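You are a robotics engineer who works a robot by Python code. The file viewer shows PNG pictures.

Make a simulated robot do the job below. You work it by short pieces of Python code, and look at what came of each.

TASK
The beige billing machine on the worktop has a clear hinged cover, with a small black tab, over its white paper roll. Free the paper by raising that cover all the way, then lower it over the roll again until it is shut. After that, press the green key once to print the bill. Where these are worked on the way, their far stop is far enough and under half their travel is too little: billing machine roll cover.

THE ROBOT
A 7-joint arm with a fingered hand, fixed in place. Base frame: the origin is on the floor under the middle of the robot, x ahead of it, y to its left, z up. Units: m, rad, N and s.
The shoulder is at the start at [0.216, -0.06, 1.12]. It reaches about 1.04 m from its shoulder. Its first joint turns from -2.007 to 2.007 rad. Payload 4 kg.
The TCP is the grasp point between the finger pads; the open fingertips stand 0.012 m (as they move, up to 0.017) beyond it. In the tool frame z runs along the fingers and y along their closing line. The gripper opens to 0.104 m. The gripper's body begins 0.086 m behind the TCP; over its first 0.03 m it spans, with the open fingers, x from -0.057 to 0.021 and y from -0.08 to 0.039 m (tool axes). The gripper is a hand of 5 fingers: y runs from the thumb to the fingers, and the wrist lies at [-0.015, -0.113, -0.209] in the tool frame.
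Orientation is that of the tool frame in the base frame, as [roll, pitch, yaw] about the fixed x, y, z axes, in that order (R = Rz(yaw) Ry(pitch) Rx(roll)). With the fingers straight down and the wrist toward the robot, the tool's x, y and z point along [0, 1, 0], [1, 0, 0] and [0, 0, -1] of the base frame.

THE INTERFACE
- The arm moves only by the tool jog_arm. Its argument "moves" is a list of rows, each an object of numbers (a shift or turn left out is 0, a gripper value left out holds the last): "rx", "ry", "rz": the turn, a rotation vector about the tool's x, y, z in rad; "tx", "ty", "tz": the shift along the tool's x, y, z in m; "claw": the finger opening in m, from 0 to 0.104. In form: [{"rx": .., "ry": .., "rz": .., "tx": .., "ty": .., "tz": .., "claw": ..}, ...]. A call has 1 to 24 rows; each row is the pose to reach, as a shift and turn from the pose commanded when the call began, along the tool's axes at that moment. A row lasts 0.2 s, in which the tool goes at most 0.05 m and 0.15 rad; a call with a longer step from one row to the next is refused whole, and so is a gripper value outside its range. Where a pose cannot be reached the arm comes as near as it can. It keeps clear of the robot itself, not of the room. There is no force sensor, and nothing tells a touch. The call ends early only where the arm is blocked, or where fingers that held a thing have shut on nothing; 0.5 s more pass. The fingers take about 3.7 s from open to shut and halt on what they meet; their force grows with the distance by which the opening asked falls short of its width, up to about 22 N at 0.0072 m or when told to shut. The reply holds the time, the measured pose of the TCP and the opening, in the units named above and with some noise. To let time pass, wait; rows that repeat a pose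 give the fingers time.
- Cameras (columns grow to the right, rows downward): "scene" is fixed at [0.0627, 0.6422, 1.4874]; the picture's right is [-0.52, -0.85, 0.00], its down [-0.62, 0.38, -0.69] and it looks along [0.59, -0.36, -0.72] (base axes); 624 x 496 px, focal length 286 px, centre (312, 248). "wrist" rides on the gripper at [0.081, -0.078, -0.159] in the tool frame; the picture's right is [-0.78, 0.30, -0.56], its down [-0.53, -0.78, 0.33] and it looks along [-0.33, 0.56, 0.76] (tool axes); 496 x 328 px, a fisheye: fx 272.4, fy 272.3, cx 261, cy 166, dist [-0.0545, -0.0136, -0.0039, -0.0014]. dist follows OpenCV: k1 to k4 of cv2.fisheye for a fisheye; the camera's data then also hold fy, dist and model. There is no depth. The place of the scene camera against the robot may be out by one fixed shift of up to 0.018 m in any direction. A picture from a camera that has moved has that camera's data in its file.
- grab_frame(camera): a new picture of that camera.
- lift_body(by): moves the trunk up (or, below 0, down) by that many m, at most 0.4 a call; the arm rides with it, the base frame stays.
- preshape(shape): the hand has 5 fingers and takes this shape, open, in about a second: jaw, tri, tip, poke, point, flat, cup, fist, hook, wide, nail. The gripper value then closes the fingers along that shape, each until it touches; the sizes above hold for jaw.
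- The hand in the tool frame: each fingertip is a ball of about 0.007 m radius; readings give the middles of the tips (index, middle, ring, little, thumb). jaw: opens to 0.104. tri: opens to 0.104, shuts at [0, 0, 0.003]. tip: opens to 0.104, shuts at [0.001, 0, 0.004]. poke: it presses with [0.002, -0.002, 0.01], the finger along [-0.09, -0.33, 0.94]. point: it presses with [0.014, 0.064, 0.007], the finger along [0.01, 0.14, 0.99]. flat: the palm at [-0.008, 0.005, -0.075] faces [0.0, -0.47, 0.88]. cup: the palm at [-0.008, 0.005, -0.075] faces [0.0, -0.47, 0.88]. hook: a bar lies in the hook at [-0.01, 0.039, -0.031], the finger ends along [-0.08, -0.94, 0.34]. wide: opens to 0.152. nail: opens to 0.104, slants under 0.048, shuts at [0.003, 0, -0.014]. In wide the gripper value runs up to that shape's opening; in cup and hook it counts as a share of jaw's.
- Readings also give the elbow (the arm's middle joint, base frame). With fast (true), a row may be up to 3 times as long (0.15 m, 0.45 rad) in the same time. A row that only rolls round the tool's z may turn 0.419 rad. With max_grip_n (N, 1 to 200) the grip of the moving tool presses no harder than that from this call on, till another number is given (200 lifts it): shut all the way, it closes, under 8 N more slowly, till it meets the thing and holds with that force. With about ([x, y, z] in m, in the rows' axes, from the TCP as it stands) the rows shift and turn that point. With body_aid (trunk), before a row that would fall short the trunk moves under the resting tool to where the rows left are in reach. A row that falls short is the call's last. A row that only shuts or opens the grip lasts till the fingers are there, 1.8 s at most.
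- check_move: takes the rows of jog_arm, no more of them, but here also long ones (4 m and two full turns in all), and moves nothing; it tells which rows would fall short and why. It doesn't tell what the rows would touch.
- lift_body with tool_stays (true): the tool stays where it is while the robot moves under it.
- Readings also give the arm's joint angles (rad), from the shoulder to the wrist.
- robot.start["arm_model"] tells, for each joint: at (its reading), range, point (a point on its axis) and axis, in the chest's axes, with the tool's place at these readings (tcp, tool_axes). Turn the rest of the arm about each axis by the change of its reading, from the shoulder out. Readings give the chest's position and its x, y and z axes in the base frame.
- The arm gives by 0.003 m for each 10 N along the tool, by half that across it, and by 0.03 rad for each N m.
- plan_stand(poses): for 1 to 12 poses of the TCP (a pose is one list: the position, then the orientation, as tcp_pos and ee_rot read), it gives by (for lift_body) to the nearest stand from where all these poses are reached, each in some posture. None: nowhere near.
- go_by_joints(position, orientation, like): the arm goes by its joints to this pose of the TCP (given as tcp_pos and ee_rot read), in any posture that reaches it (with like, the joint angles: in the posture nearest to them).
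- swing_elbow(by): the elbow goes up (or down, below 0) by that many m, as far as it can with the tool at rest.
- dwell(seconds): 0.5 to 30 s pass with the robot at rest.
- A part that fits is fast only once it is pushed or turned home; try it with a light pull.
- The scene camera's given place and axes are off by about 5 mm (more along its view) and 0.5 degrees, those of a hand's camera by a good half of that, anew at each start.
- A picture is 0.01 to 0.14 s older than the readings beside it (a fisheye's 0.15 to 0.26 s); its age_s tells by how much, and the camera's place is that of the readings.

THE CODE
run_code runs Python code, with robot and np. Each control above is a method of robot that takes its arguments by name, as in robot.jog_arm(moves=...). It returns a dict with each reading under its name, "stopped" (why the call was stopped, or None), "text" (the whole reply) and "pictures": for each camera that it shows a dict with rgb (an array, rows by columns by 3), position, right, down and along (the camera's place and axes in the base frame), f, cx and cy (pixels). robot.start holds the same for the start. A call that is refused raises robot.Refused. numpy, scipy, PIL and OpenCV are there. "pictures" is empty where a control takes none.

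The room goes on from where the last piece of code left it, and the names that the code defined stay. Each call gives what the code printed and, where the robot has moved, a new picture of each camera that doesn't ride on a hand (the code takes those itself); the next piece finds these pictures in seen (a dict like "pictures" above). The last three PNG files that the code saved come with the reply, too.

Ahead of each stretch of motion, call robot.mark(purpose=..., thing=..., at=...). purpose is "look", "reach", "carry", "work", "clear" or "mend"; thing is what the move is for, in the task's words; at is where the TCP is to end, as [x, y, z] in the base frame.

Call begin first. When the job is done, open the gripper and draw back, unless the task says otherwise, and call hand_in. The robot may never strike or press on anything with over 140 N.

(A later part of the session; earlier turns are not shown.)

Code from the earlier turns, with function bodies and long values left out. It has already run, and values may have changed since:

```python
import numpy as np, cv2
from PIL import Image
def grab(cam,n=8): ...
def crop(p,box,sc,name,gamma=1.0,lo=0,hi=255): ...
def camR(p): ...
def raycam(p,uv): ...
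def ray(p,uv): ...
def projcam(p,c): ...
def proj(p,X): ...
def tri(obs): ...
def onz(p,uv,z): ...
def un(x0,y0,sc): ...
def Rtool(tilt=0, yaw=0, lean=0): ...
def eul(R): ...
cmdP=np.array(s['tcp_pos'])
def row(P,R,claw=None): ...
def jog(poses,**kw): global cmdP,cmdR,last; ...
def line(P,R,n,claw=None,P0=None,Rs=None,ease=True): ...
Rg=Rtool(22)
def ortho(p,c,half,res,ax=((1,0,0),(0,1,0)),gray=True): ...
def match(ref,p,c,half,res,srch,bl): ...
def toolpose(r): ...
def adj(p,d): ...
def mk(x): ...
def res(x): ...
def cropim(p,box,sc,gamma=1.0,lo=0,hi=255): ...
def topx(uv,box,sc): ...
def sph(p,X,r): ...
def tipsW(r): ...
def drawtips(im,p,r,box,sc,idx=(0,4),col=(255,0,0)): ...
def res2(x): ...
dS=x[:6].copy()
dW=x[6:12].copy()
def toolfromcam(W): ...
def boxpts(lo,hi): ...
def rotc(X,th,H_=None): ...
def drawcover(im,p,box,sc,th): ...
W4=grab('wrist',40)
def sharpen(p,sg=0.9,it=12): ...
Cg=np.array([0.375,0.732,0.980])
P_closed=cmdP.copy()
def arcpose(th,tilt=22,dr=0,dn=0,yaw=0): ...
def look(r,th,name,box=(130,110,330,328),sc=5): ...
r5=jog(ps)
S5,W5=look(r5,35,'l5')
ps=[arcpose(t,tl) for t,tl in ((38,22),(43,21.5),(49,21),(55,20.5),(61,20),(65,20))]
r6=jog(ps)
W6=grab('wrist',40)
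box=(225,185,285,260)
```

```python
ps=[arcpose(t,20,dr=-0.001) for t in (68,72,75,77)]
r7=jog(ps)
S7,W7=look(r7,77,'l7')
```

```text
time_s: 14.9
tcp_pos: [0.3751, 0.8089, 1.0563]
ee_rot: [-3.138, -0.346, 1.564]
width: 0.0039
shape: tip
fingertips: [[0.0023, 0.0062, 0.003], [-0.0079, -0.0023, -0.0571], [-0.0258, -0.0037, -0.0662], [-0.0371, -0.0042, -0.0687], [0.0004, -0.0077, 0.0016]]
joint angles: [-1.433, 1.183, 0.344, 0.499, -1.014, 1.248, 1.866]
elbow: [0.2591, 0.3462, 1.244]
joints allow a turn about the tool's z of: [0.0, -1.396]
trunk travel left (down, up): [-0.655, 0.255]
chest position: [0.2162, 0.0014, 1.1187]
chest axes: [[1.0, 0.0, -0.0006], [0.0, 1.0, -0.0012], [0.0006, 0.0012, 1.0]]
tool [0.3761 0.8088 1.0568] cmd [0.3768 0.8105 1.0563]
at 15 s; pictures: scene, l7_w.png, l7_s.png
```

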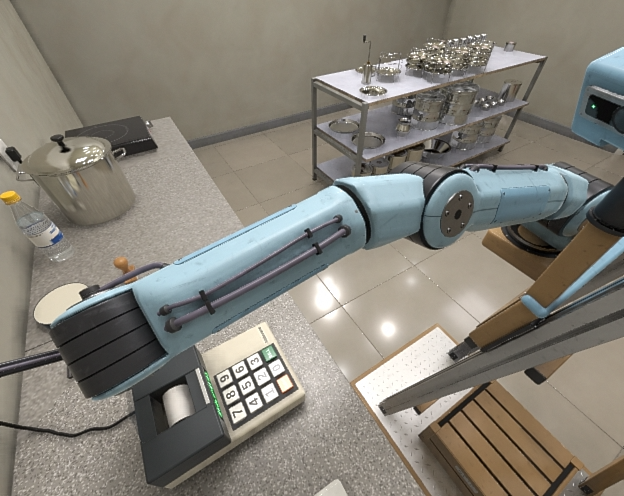

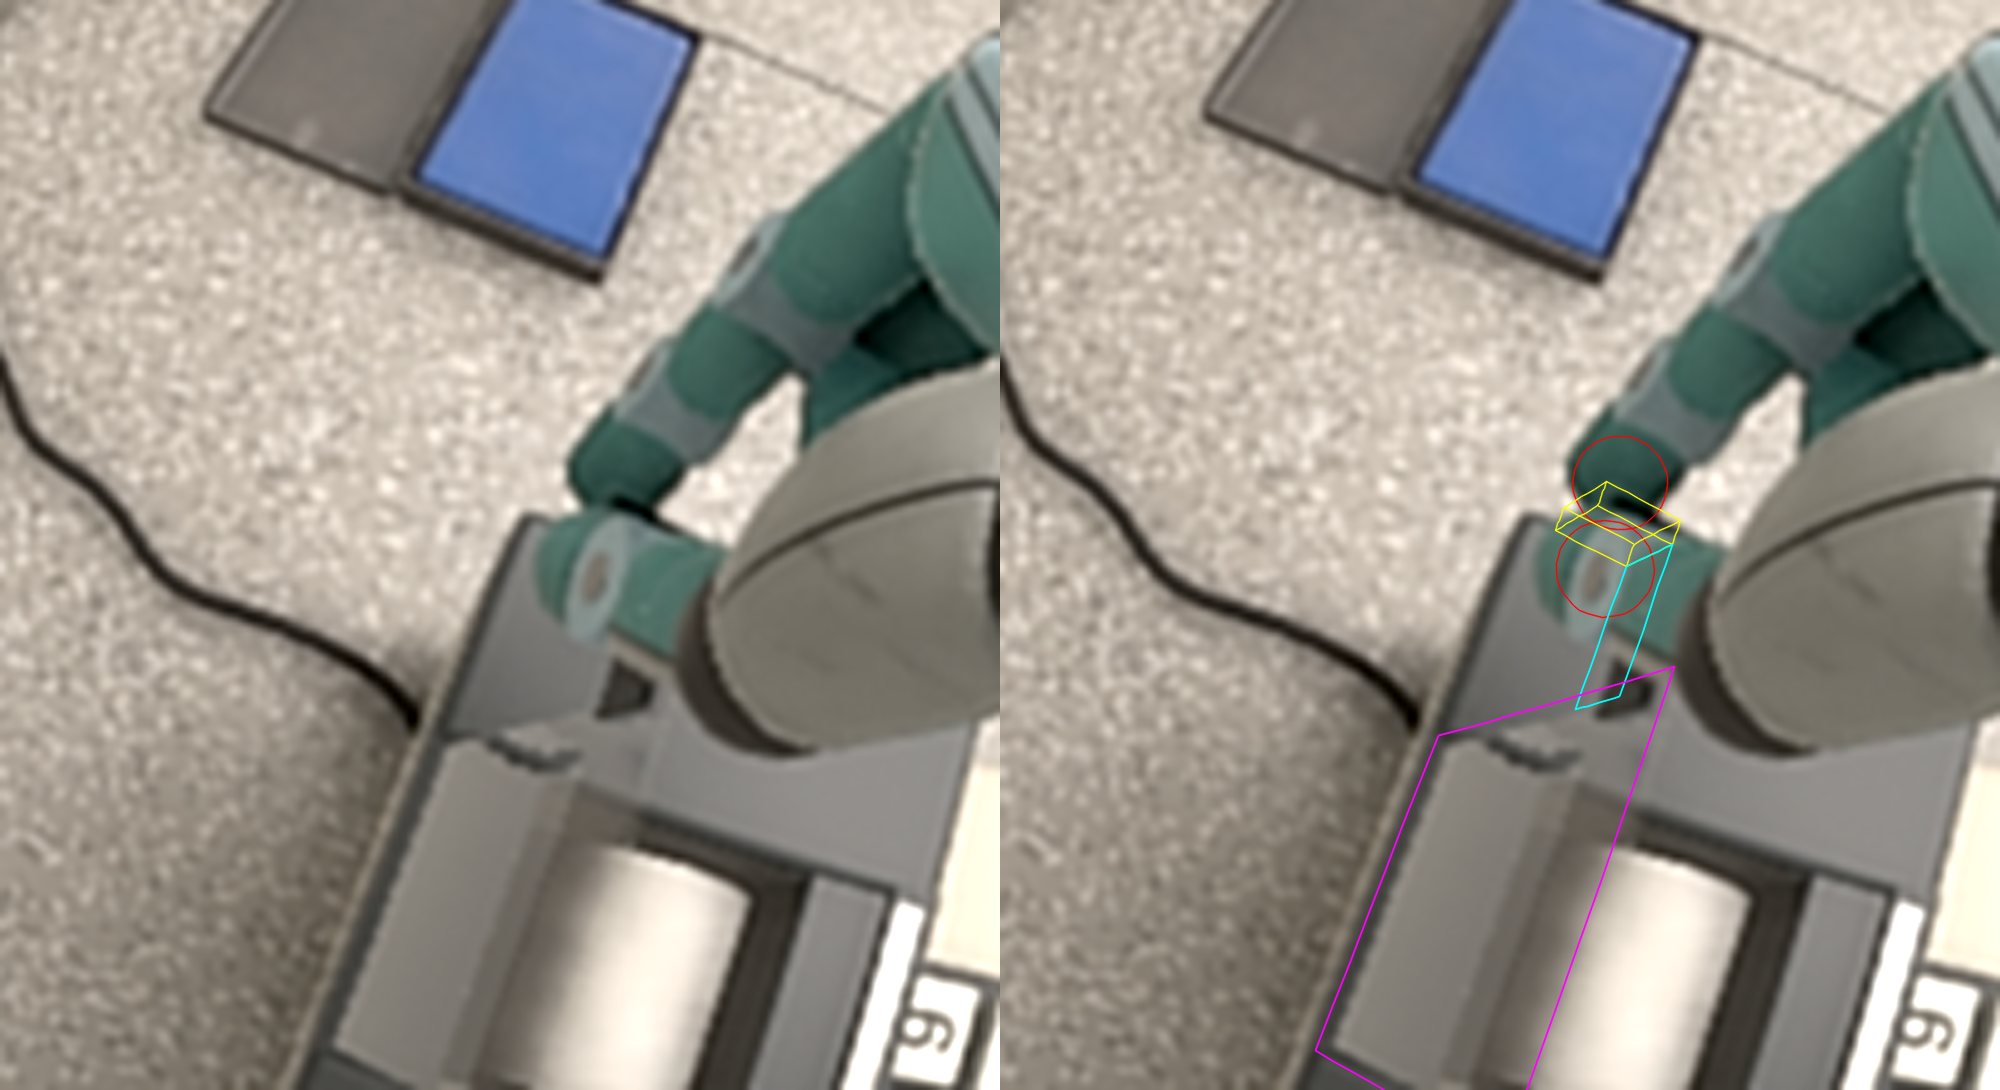

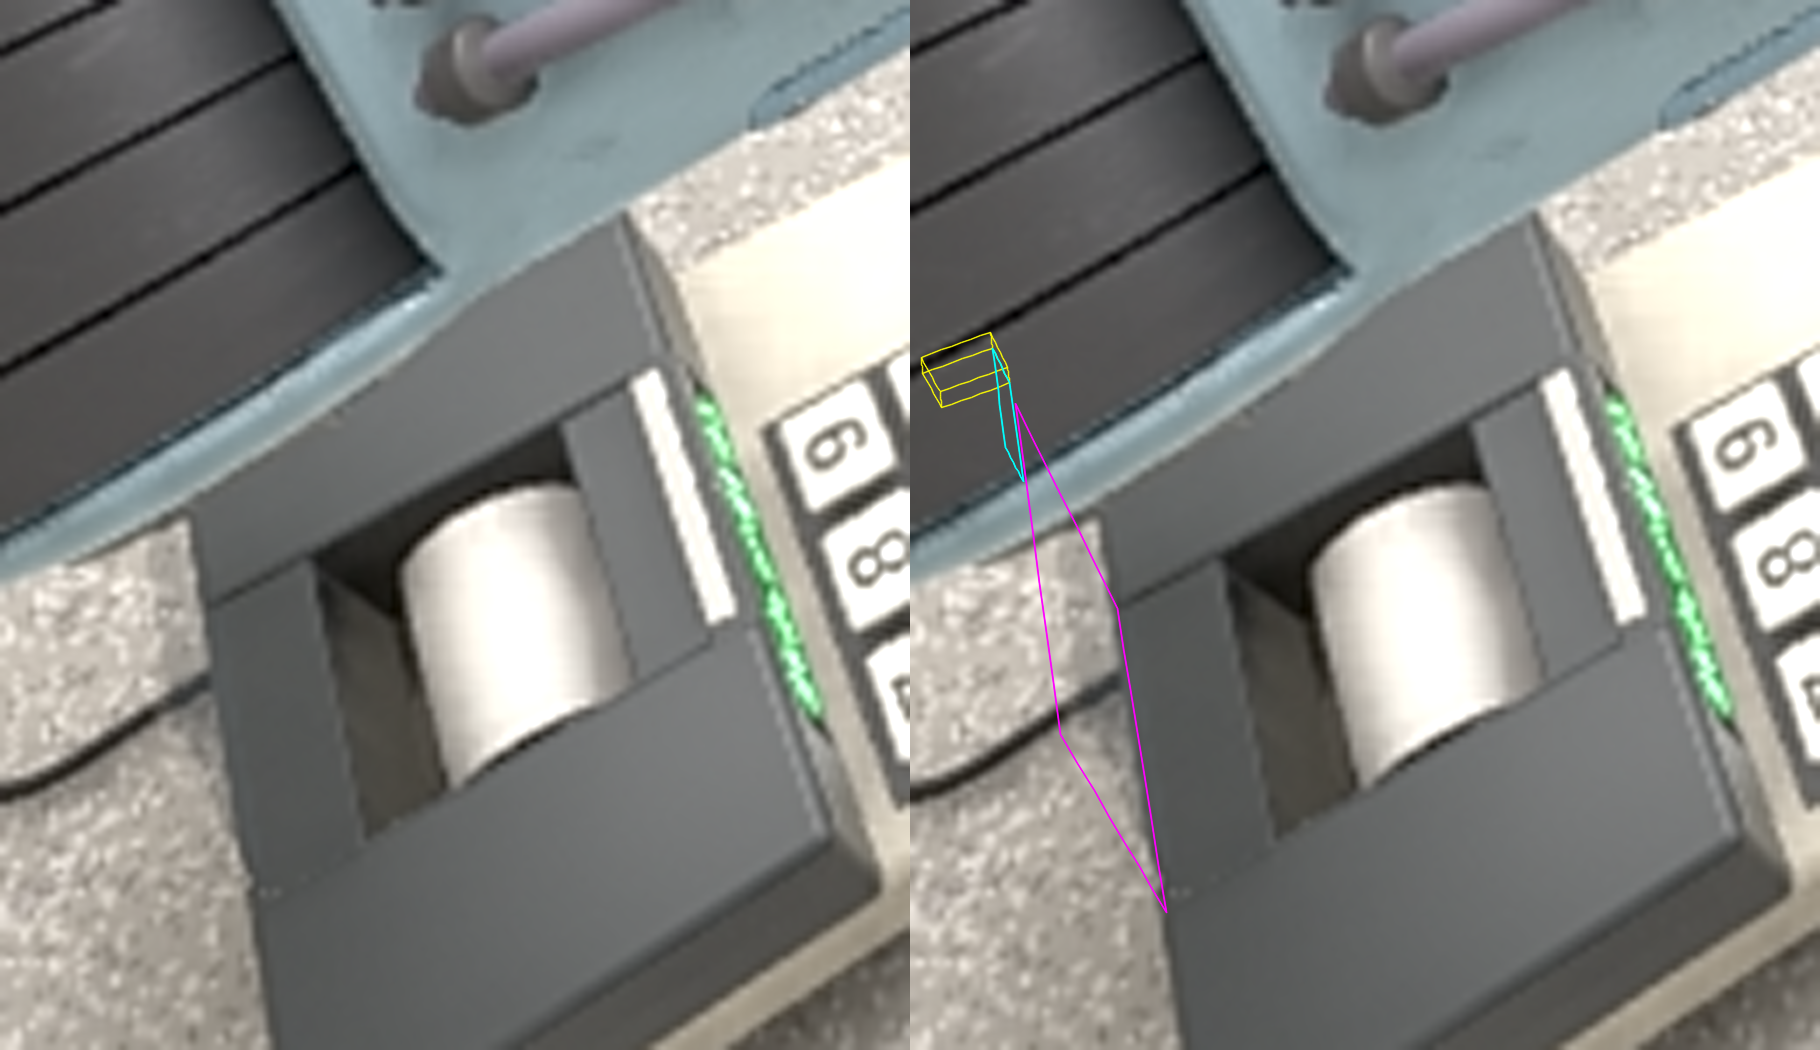

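```python
ps=[arcpose(t,tl,dr=-0.001) for t,tl in ((80,21),(83,22.2),(86,23.4),(88,24))]
r8=jog(ps)
S8,W8=look(r8,88,'l8')
```

```text
time_s: 16.3
tcp_pos: [0.3758, 0.826, 1.0565]
ee_rot: [-3.141, -0.417, 1.568]
width: 0.0035
shape: tip
fingertips: [[0.0017, 0.0072, 0.0034], [-0.0079, -0.0023, -0.0571], [-0.0258, -0.0037, -0.0662], [-0.0371, -0.0042, -0.0687], [0.0004, -0.0077, 0.0016]]
joint angles: [-1.442, 1.21, 0.332, 0.459, -1.023, 1.194, 1.901]
elbow: [0.2542, 0.3491, 1.2354]
joints allow a turn about the tool's z of: [0.0, -1.396]
trunk travel left (down, up): [-0.655, 0.255]
chest position: [0.2163, 0.0015, 1.1187]
chest axes: [[1.0, 0.0, -0.0006], [0.0, 1.0, -0.0013], [0.0006, 0.0013, 1.0]]
tool [0.3751 0.8267 1.056 ] cmd [0.3768 0.8269 1.0561]
at 16 s; pictures: scene, l8_w.png, l8_s.png
```

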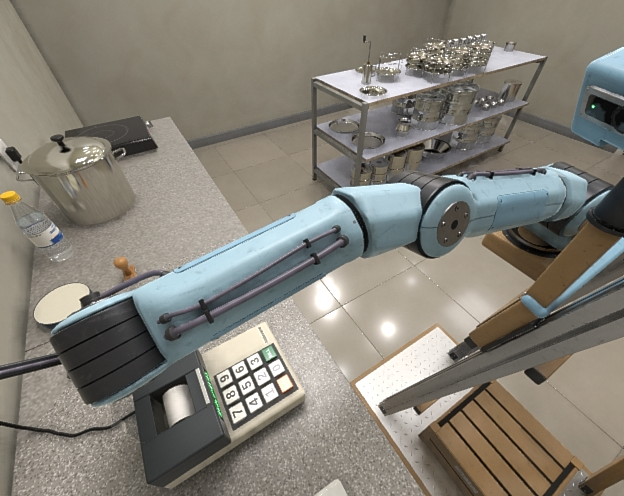

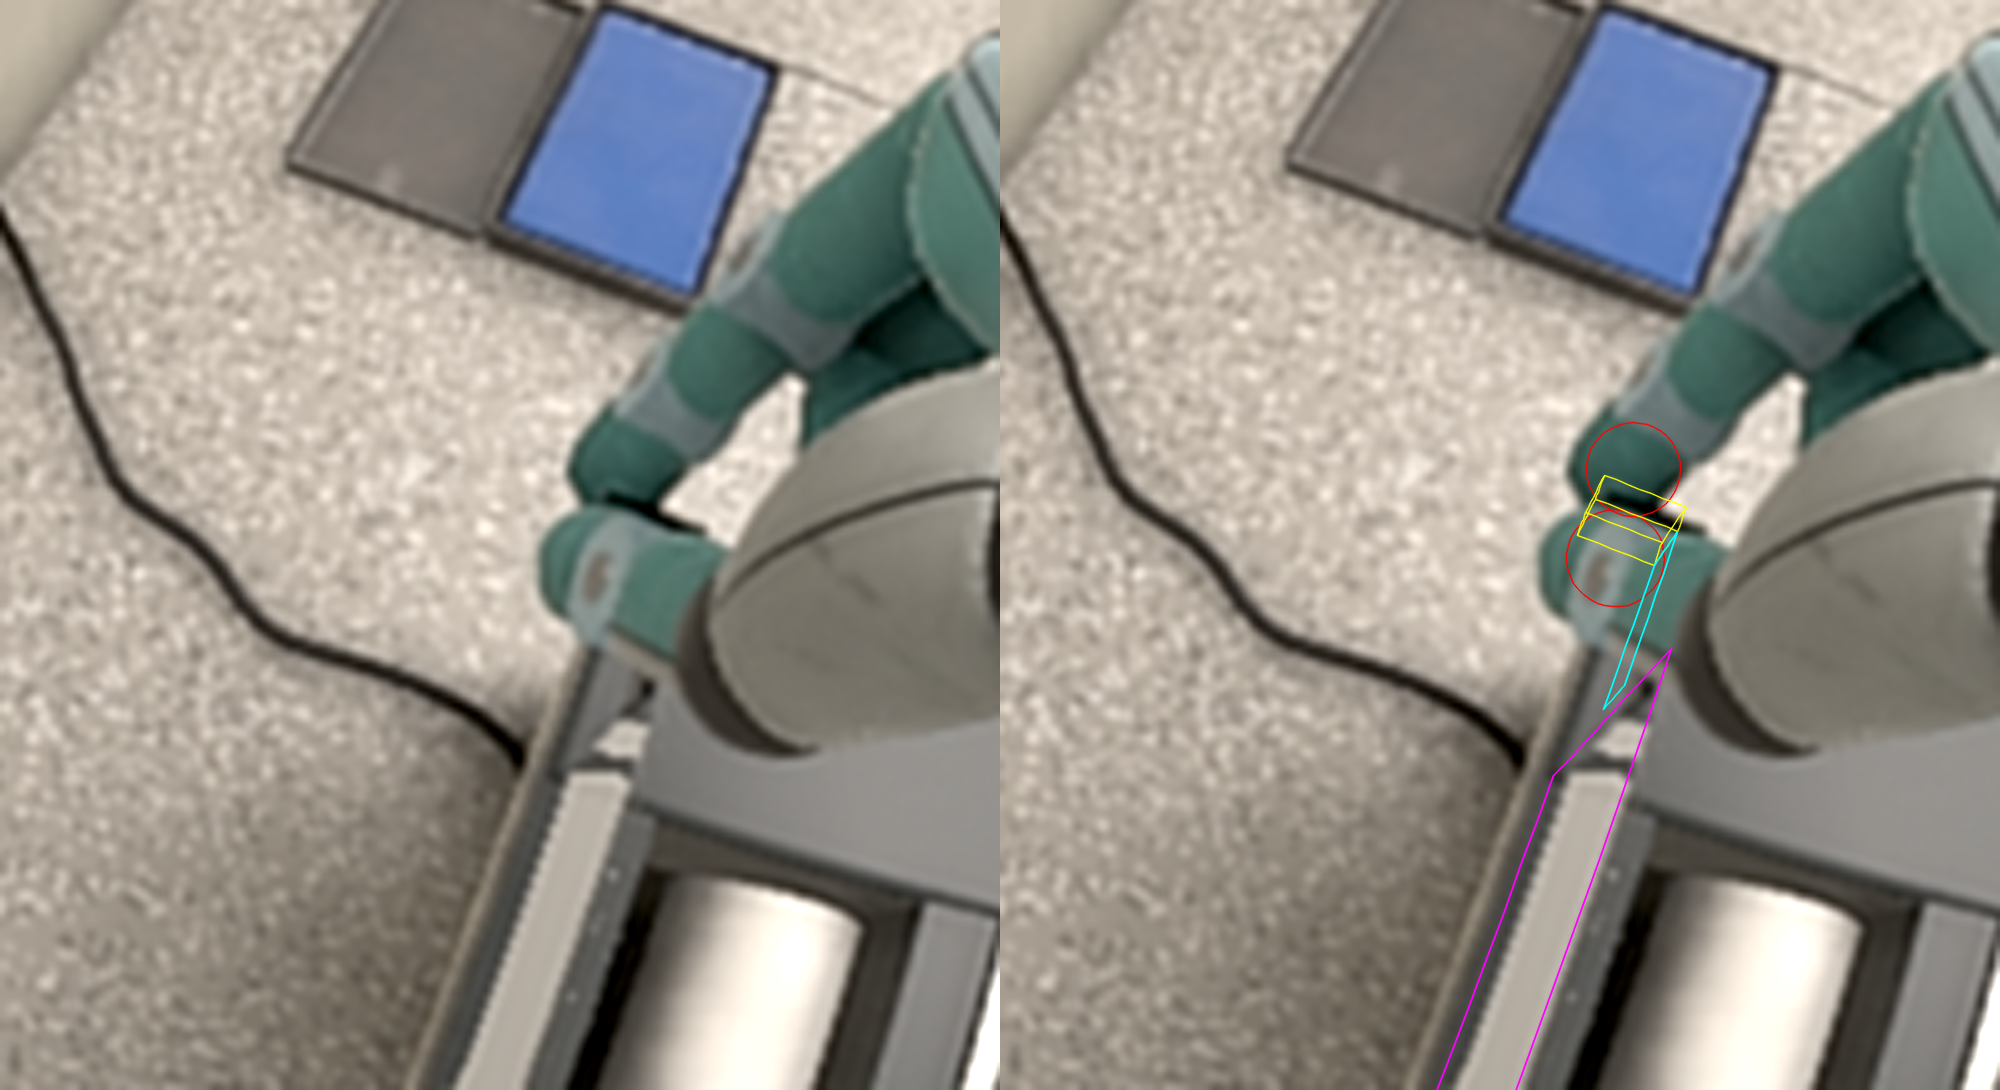

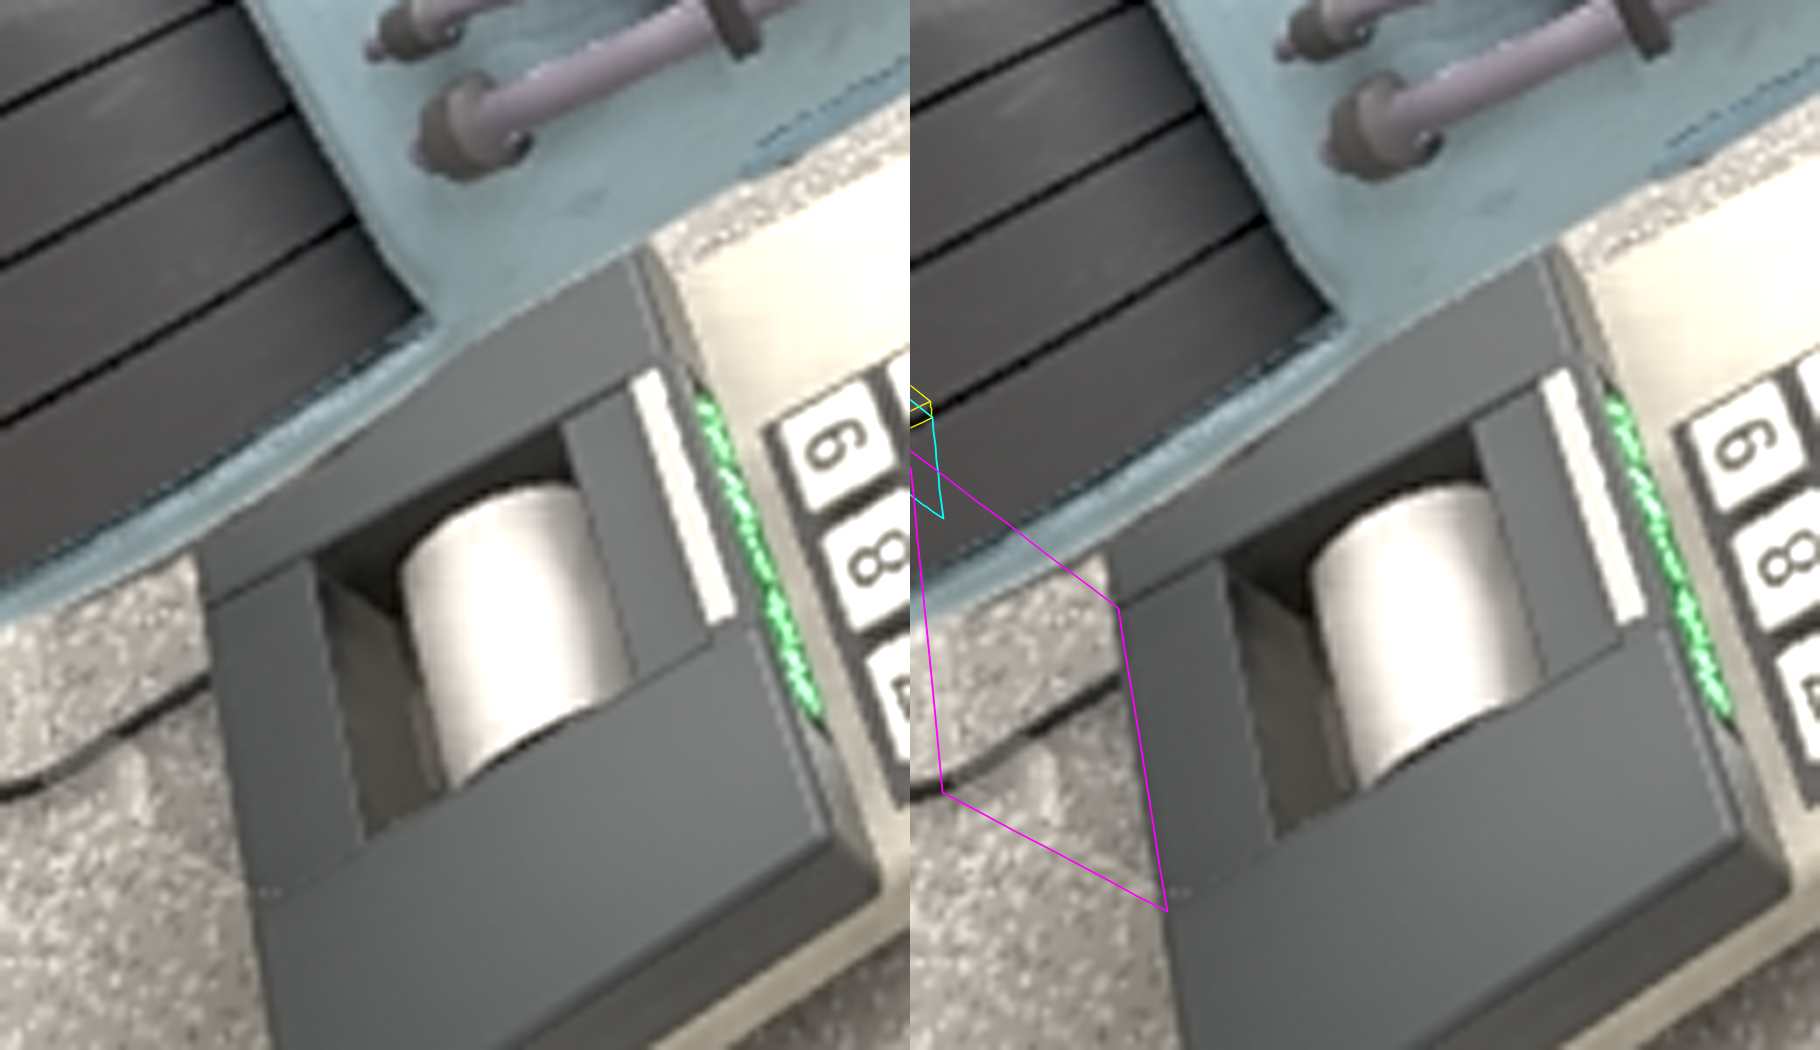

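```python
ps=[arcpose(t,tl,dr=-0.001) for t,tl in ((90.5,24.8),(93,25.6),(95,26.2))]
print(robot.check_move(moves=[row(*p) for p in ps])['text'])
r9=jog(ps)
S9,W9=look(r9,95,'l9')
box=(225,185,295,275)
Image.fromarray(np.hstack([cropim(sharpen(w),box,8,0.7,5,150) for w in (W7,W8,W9)])).save('g9.png')
```

```text
every row is in reach
fingertips at the last pose, as now bent (base frame): [[0.383, 0.84, 1.054], [0.374, 0.804, 1.104], [0.372, 0.785, 1.104], [0.371, 0.772, 1.102], [0.369, 0.838, 1.054]]
time_s: 17.3
tcp_pos: [0.3751, 0.8376, 1.0552]
ee_rot: [3.139, -0.451, 1.567]
width: 0.0035
shape: tip
fingertips: [[0.0024, 0.0073, 0.0037], [-0.0079, -0.0023, -0.0571], [-0.0258, -0.0037, -0.0662], [-0.0371, -0.0042, -0.0687], [0.0004, -0.0077, 0.0016]]
joint angles: [-1.457, 1.251, 0.328, 0.384, -1.025, 1.187, 1.895]
elbow: [0.2511, 0.3547, 1.2158]
joints allow a turn about the tool's z of: [0.0, -2.443]
trunk travel left (down, up): [-0.655, 0.255]
chest position: [0.2164, 0.0016, 1.1187]
chest axes: [[1.0, -0.0001, -0.0007], [0.0001, 1.0, -0.0014], [0.0007, 0.0014, 1.0]]
tool [0.3748 0.8362 1.0545] cmd [0.3768 0.8373 1.0543]
at 17 s; pictures: scene, l9_w.png, l9_s.png, g9.png
```

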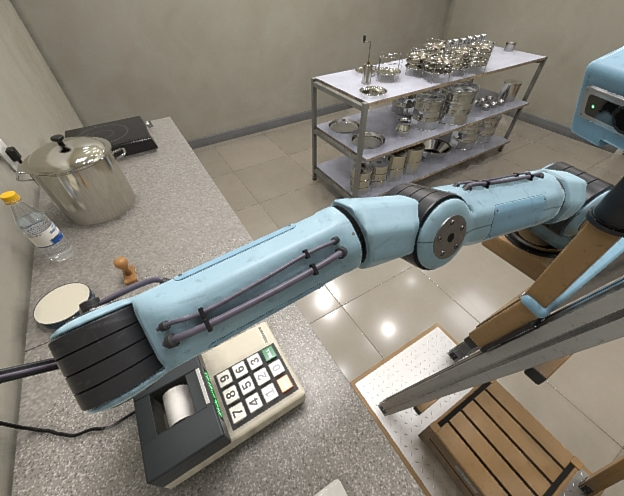

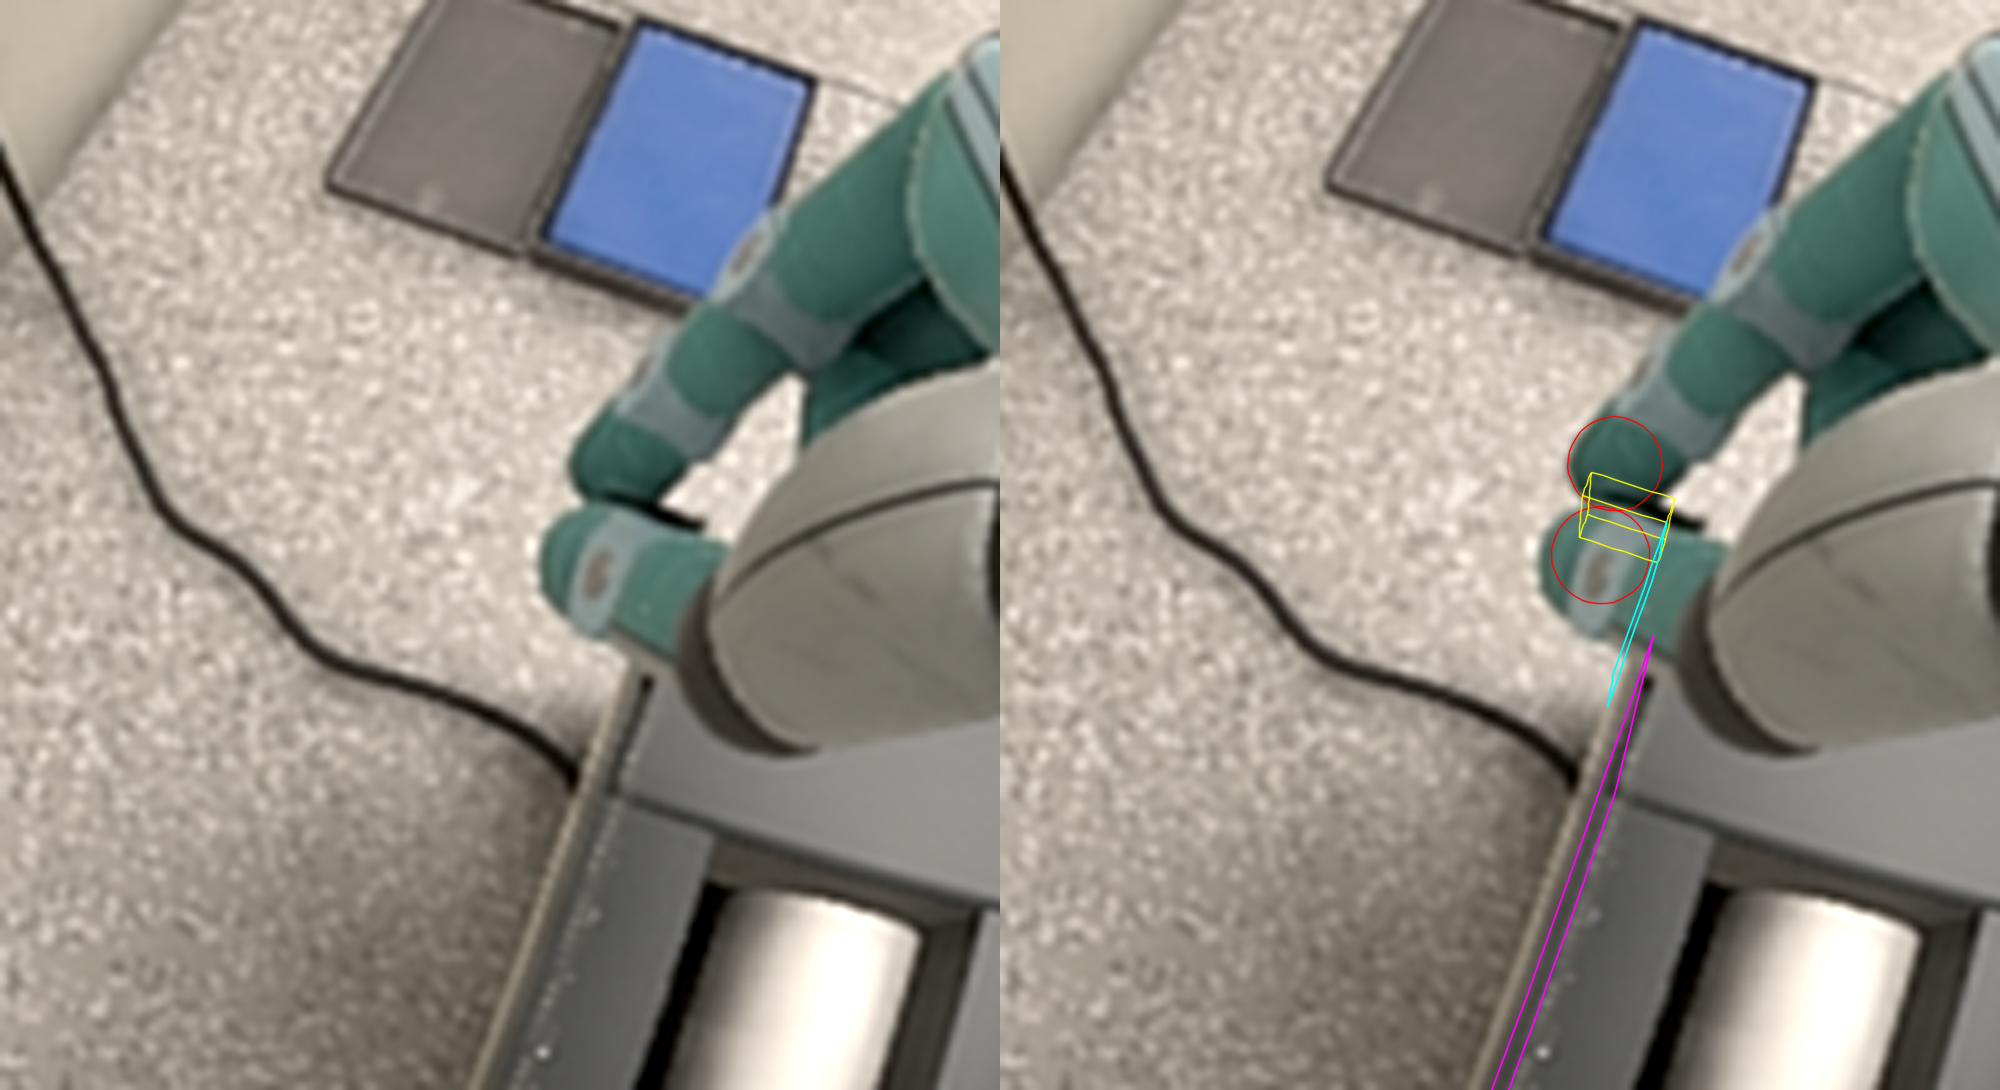

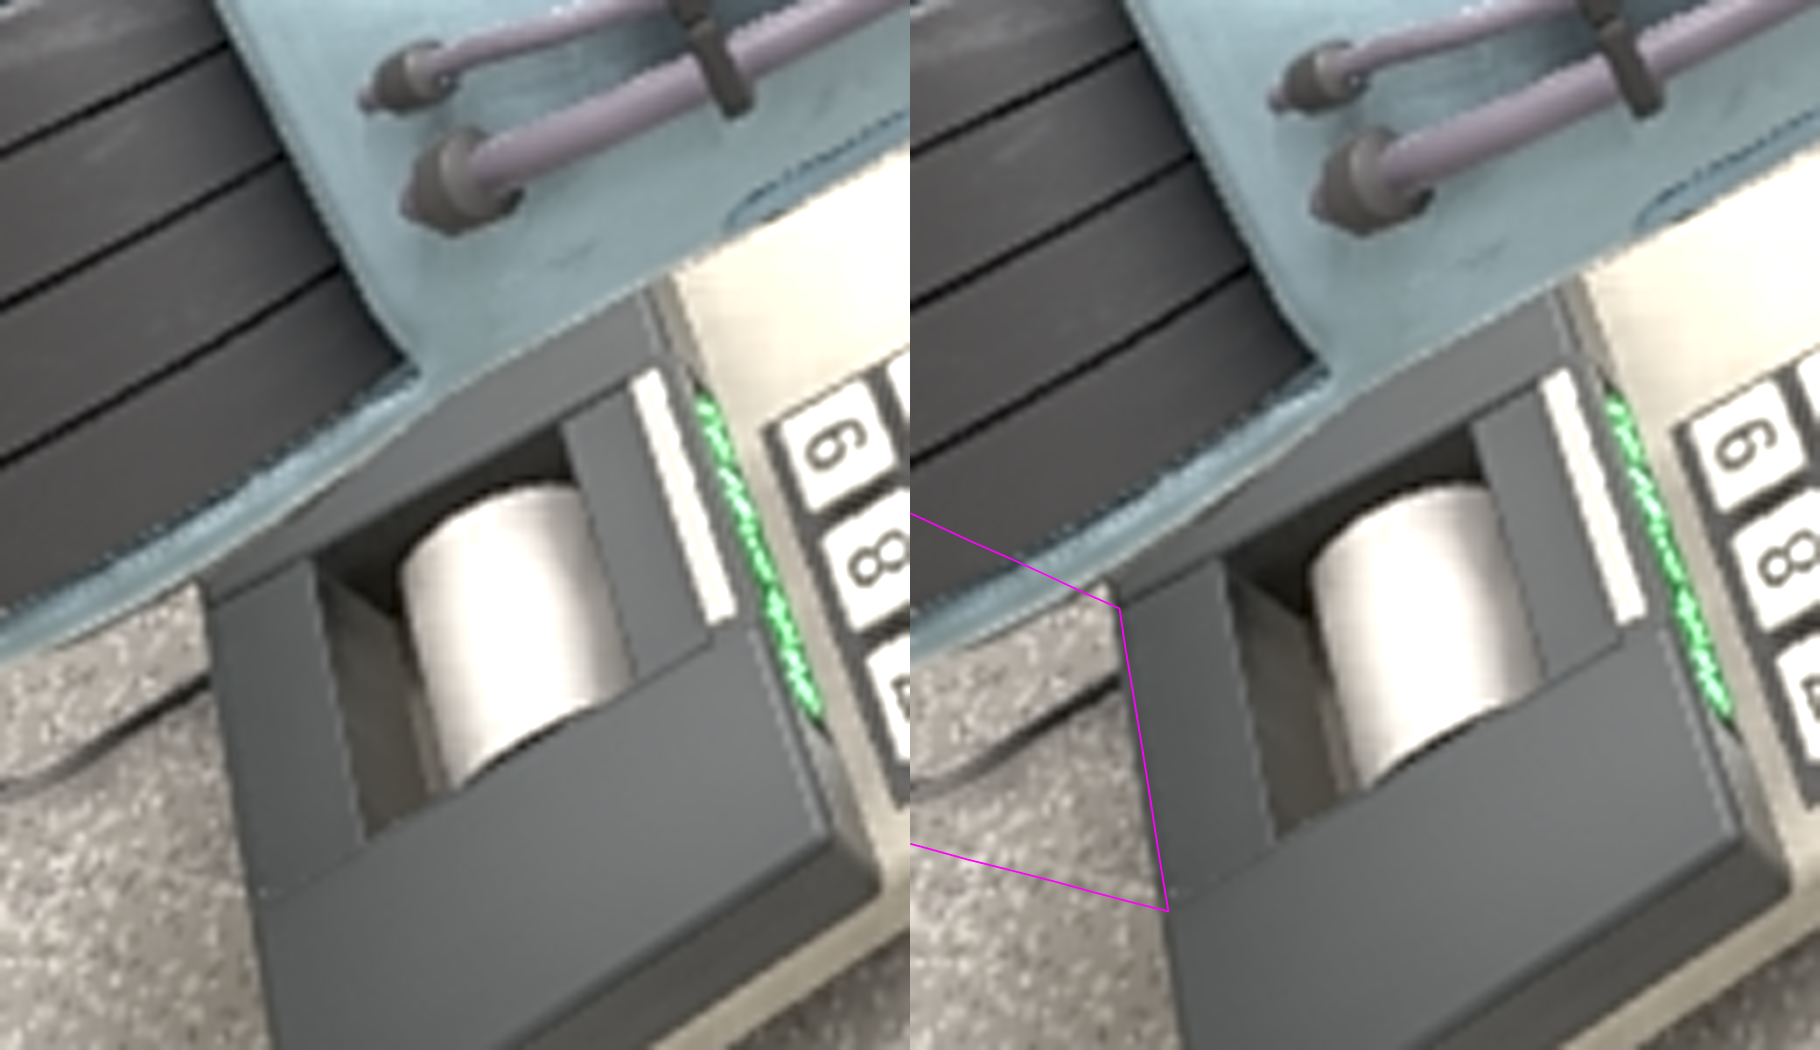

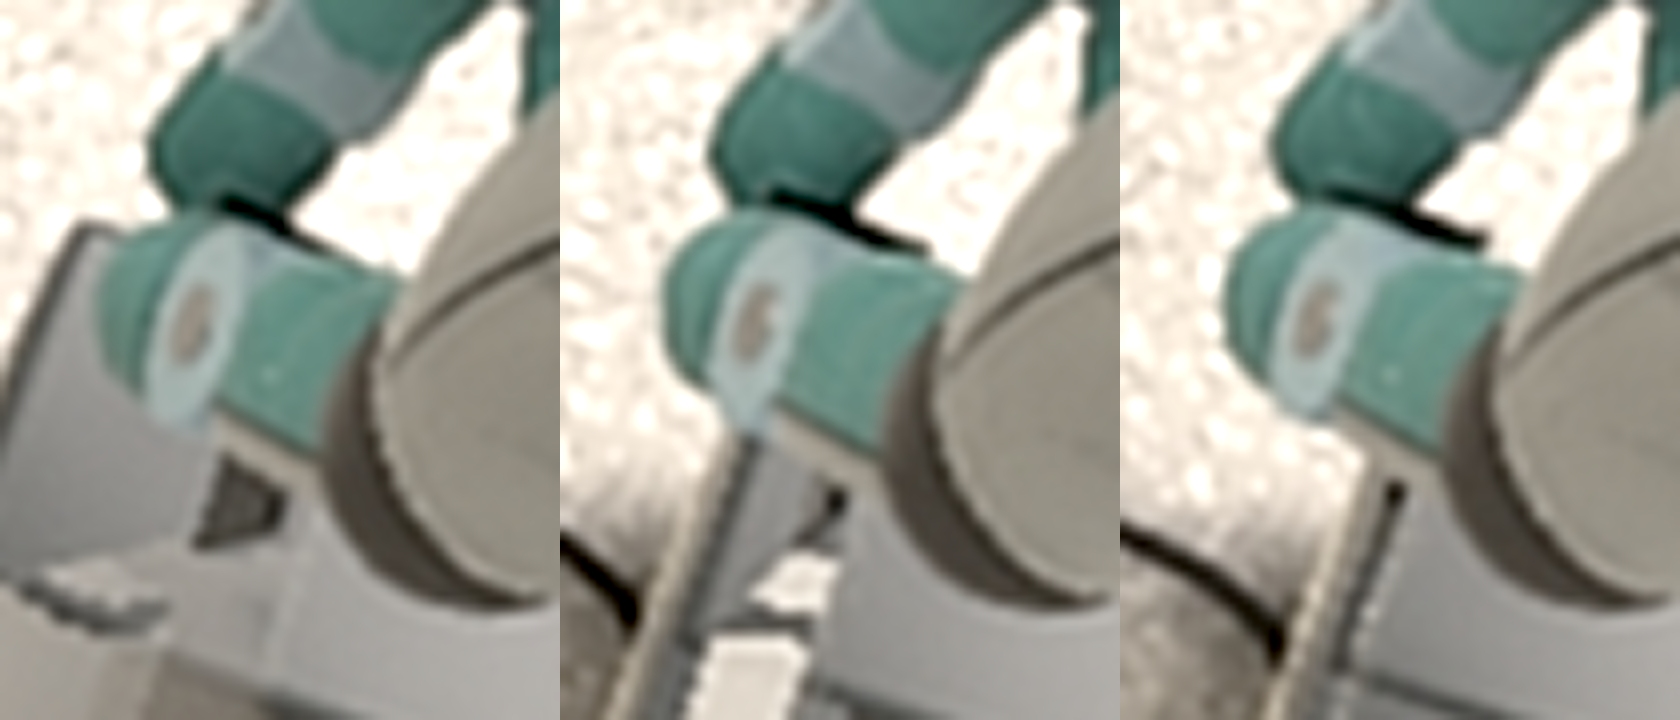

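```python
ps=[arcpose(t,tl,dr=-0.001) for t,tl in ((97.5,27),(100,27.8),(102,28.4))]
c=robot.check_move(moves=[row(*p) for p in ps])['text'];print(c)
if 'every row' in c:
    r10=jog(ps)
    S10,W10=look(r10,102,'l10')
    box=(225,185,295,275)
    Image.fromarray(np.hstack([cropim(sharpen(w),box,8,0.7,5,150) for w in (W8,W9,W10)])).save('g10.png')
```

```text
every row is in reach
fingertips at the last pose, as now bent (base frame): [[0.383, 0.85, 1.05], [0.374, 0.812, 1.1], [0.372, 0.793, 1.098], [0.371, 0.781, 1.096], [0.369, 0.848, 1.051]]
time_s: 18.5
tcp_pos: [0.3754, 0.8459, 1.0515]
ee_rot: [3.141, -0.494, 1.57]
width: 0.0035
shape: tip
fingertips: [[0.0024, 0.0073, 0.0037], [-0.0079, -0.0023, -0.0571], [-0.0258, -0.0037, -0.0662], [-0.0371, -0.0042, -0.0687], [0.0004, -0.0077, 0.0016]]
joint angles: [-1.461, 1.272, 0.323, 0.358, -1.028, 1.15, 1.916]
elbow: [0.248, 0.3576, 1.2073]
joints allow a turn about the tool's z of: [0.0, -2.443]
trunk travel left (down, up): [-0.655, 0.255]
chest position: [0.2163, 0.0015, 1.1187]
chest axes: [[1.0, 0.0, -0.0006], [0.0, 1.0, -0.0013], [0.0006, 0.0013, 1.0]]
tool [0.3753 0.8463 1.0515] cmd [0.3768 0.8474 1.0513]
at 18 s; pictures: scene, l10_w.png, l10_s.png, g10.png
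```

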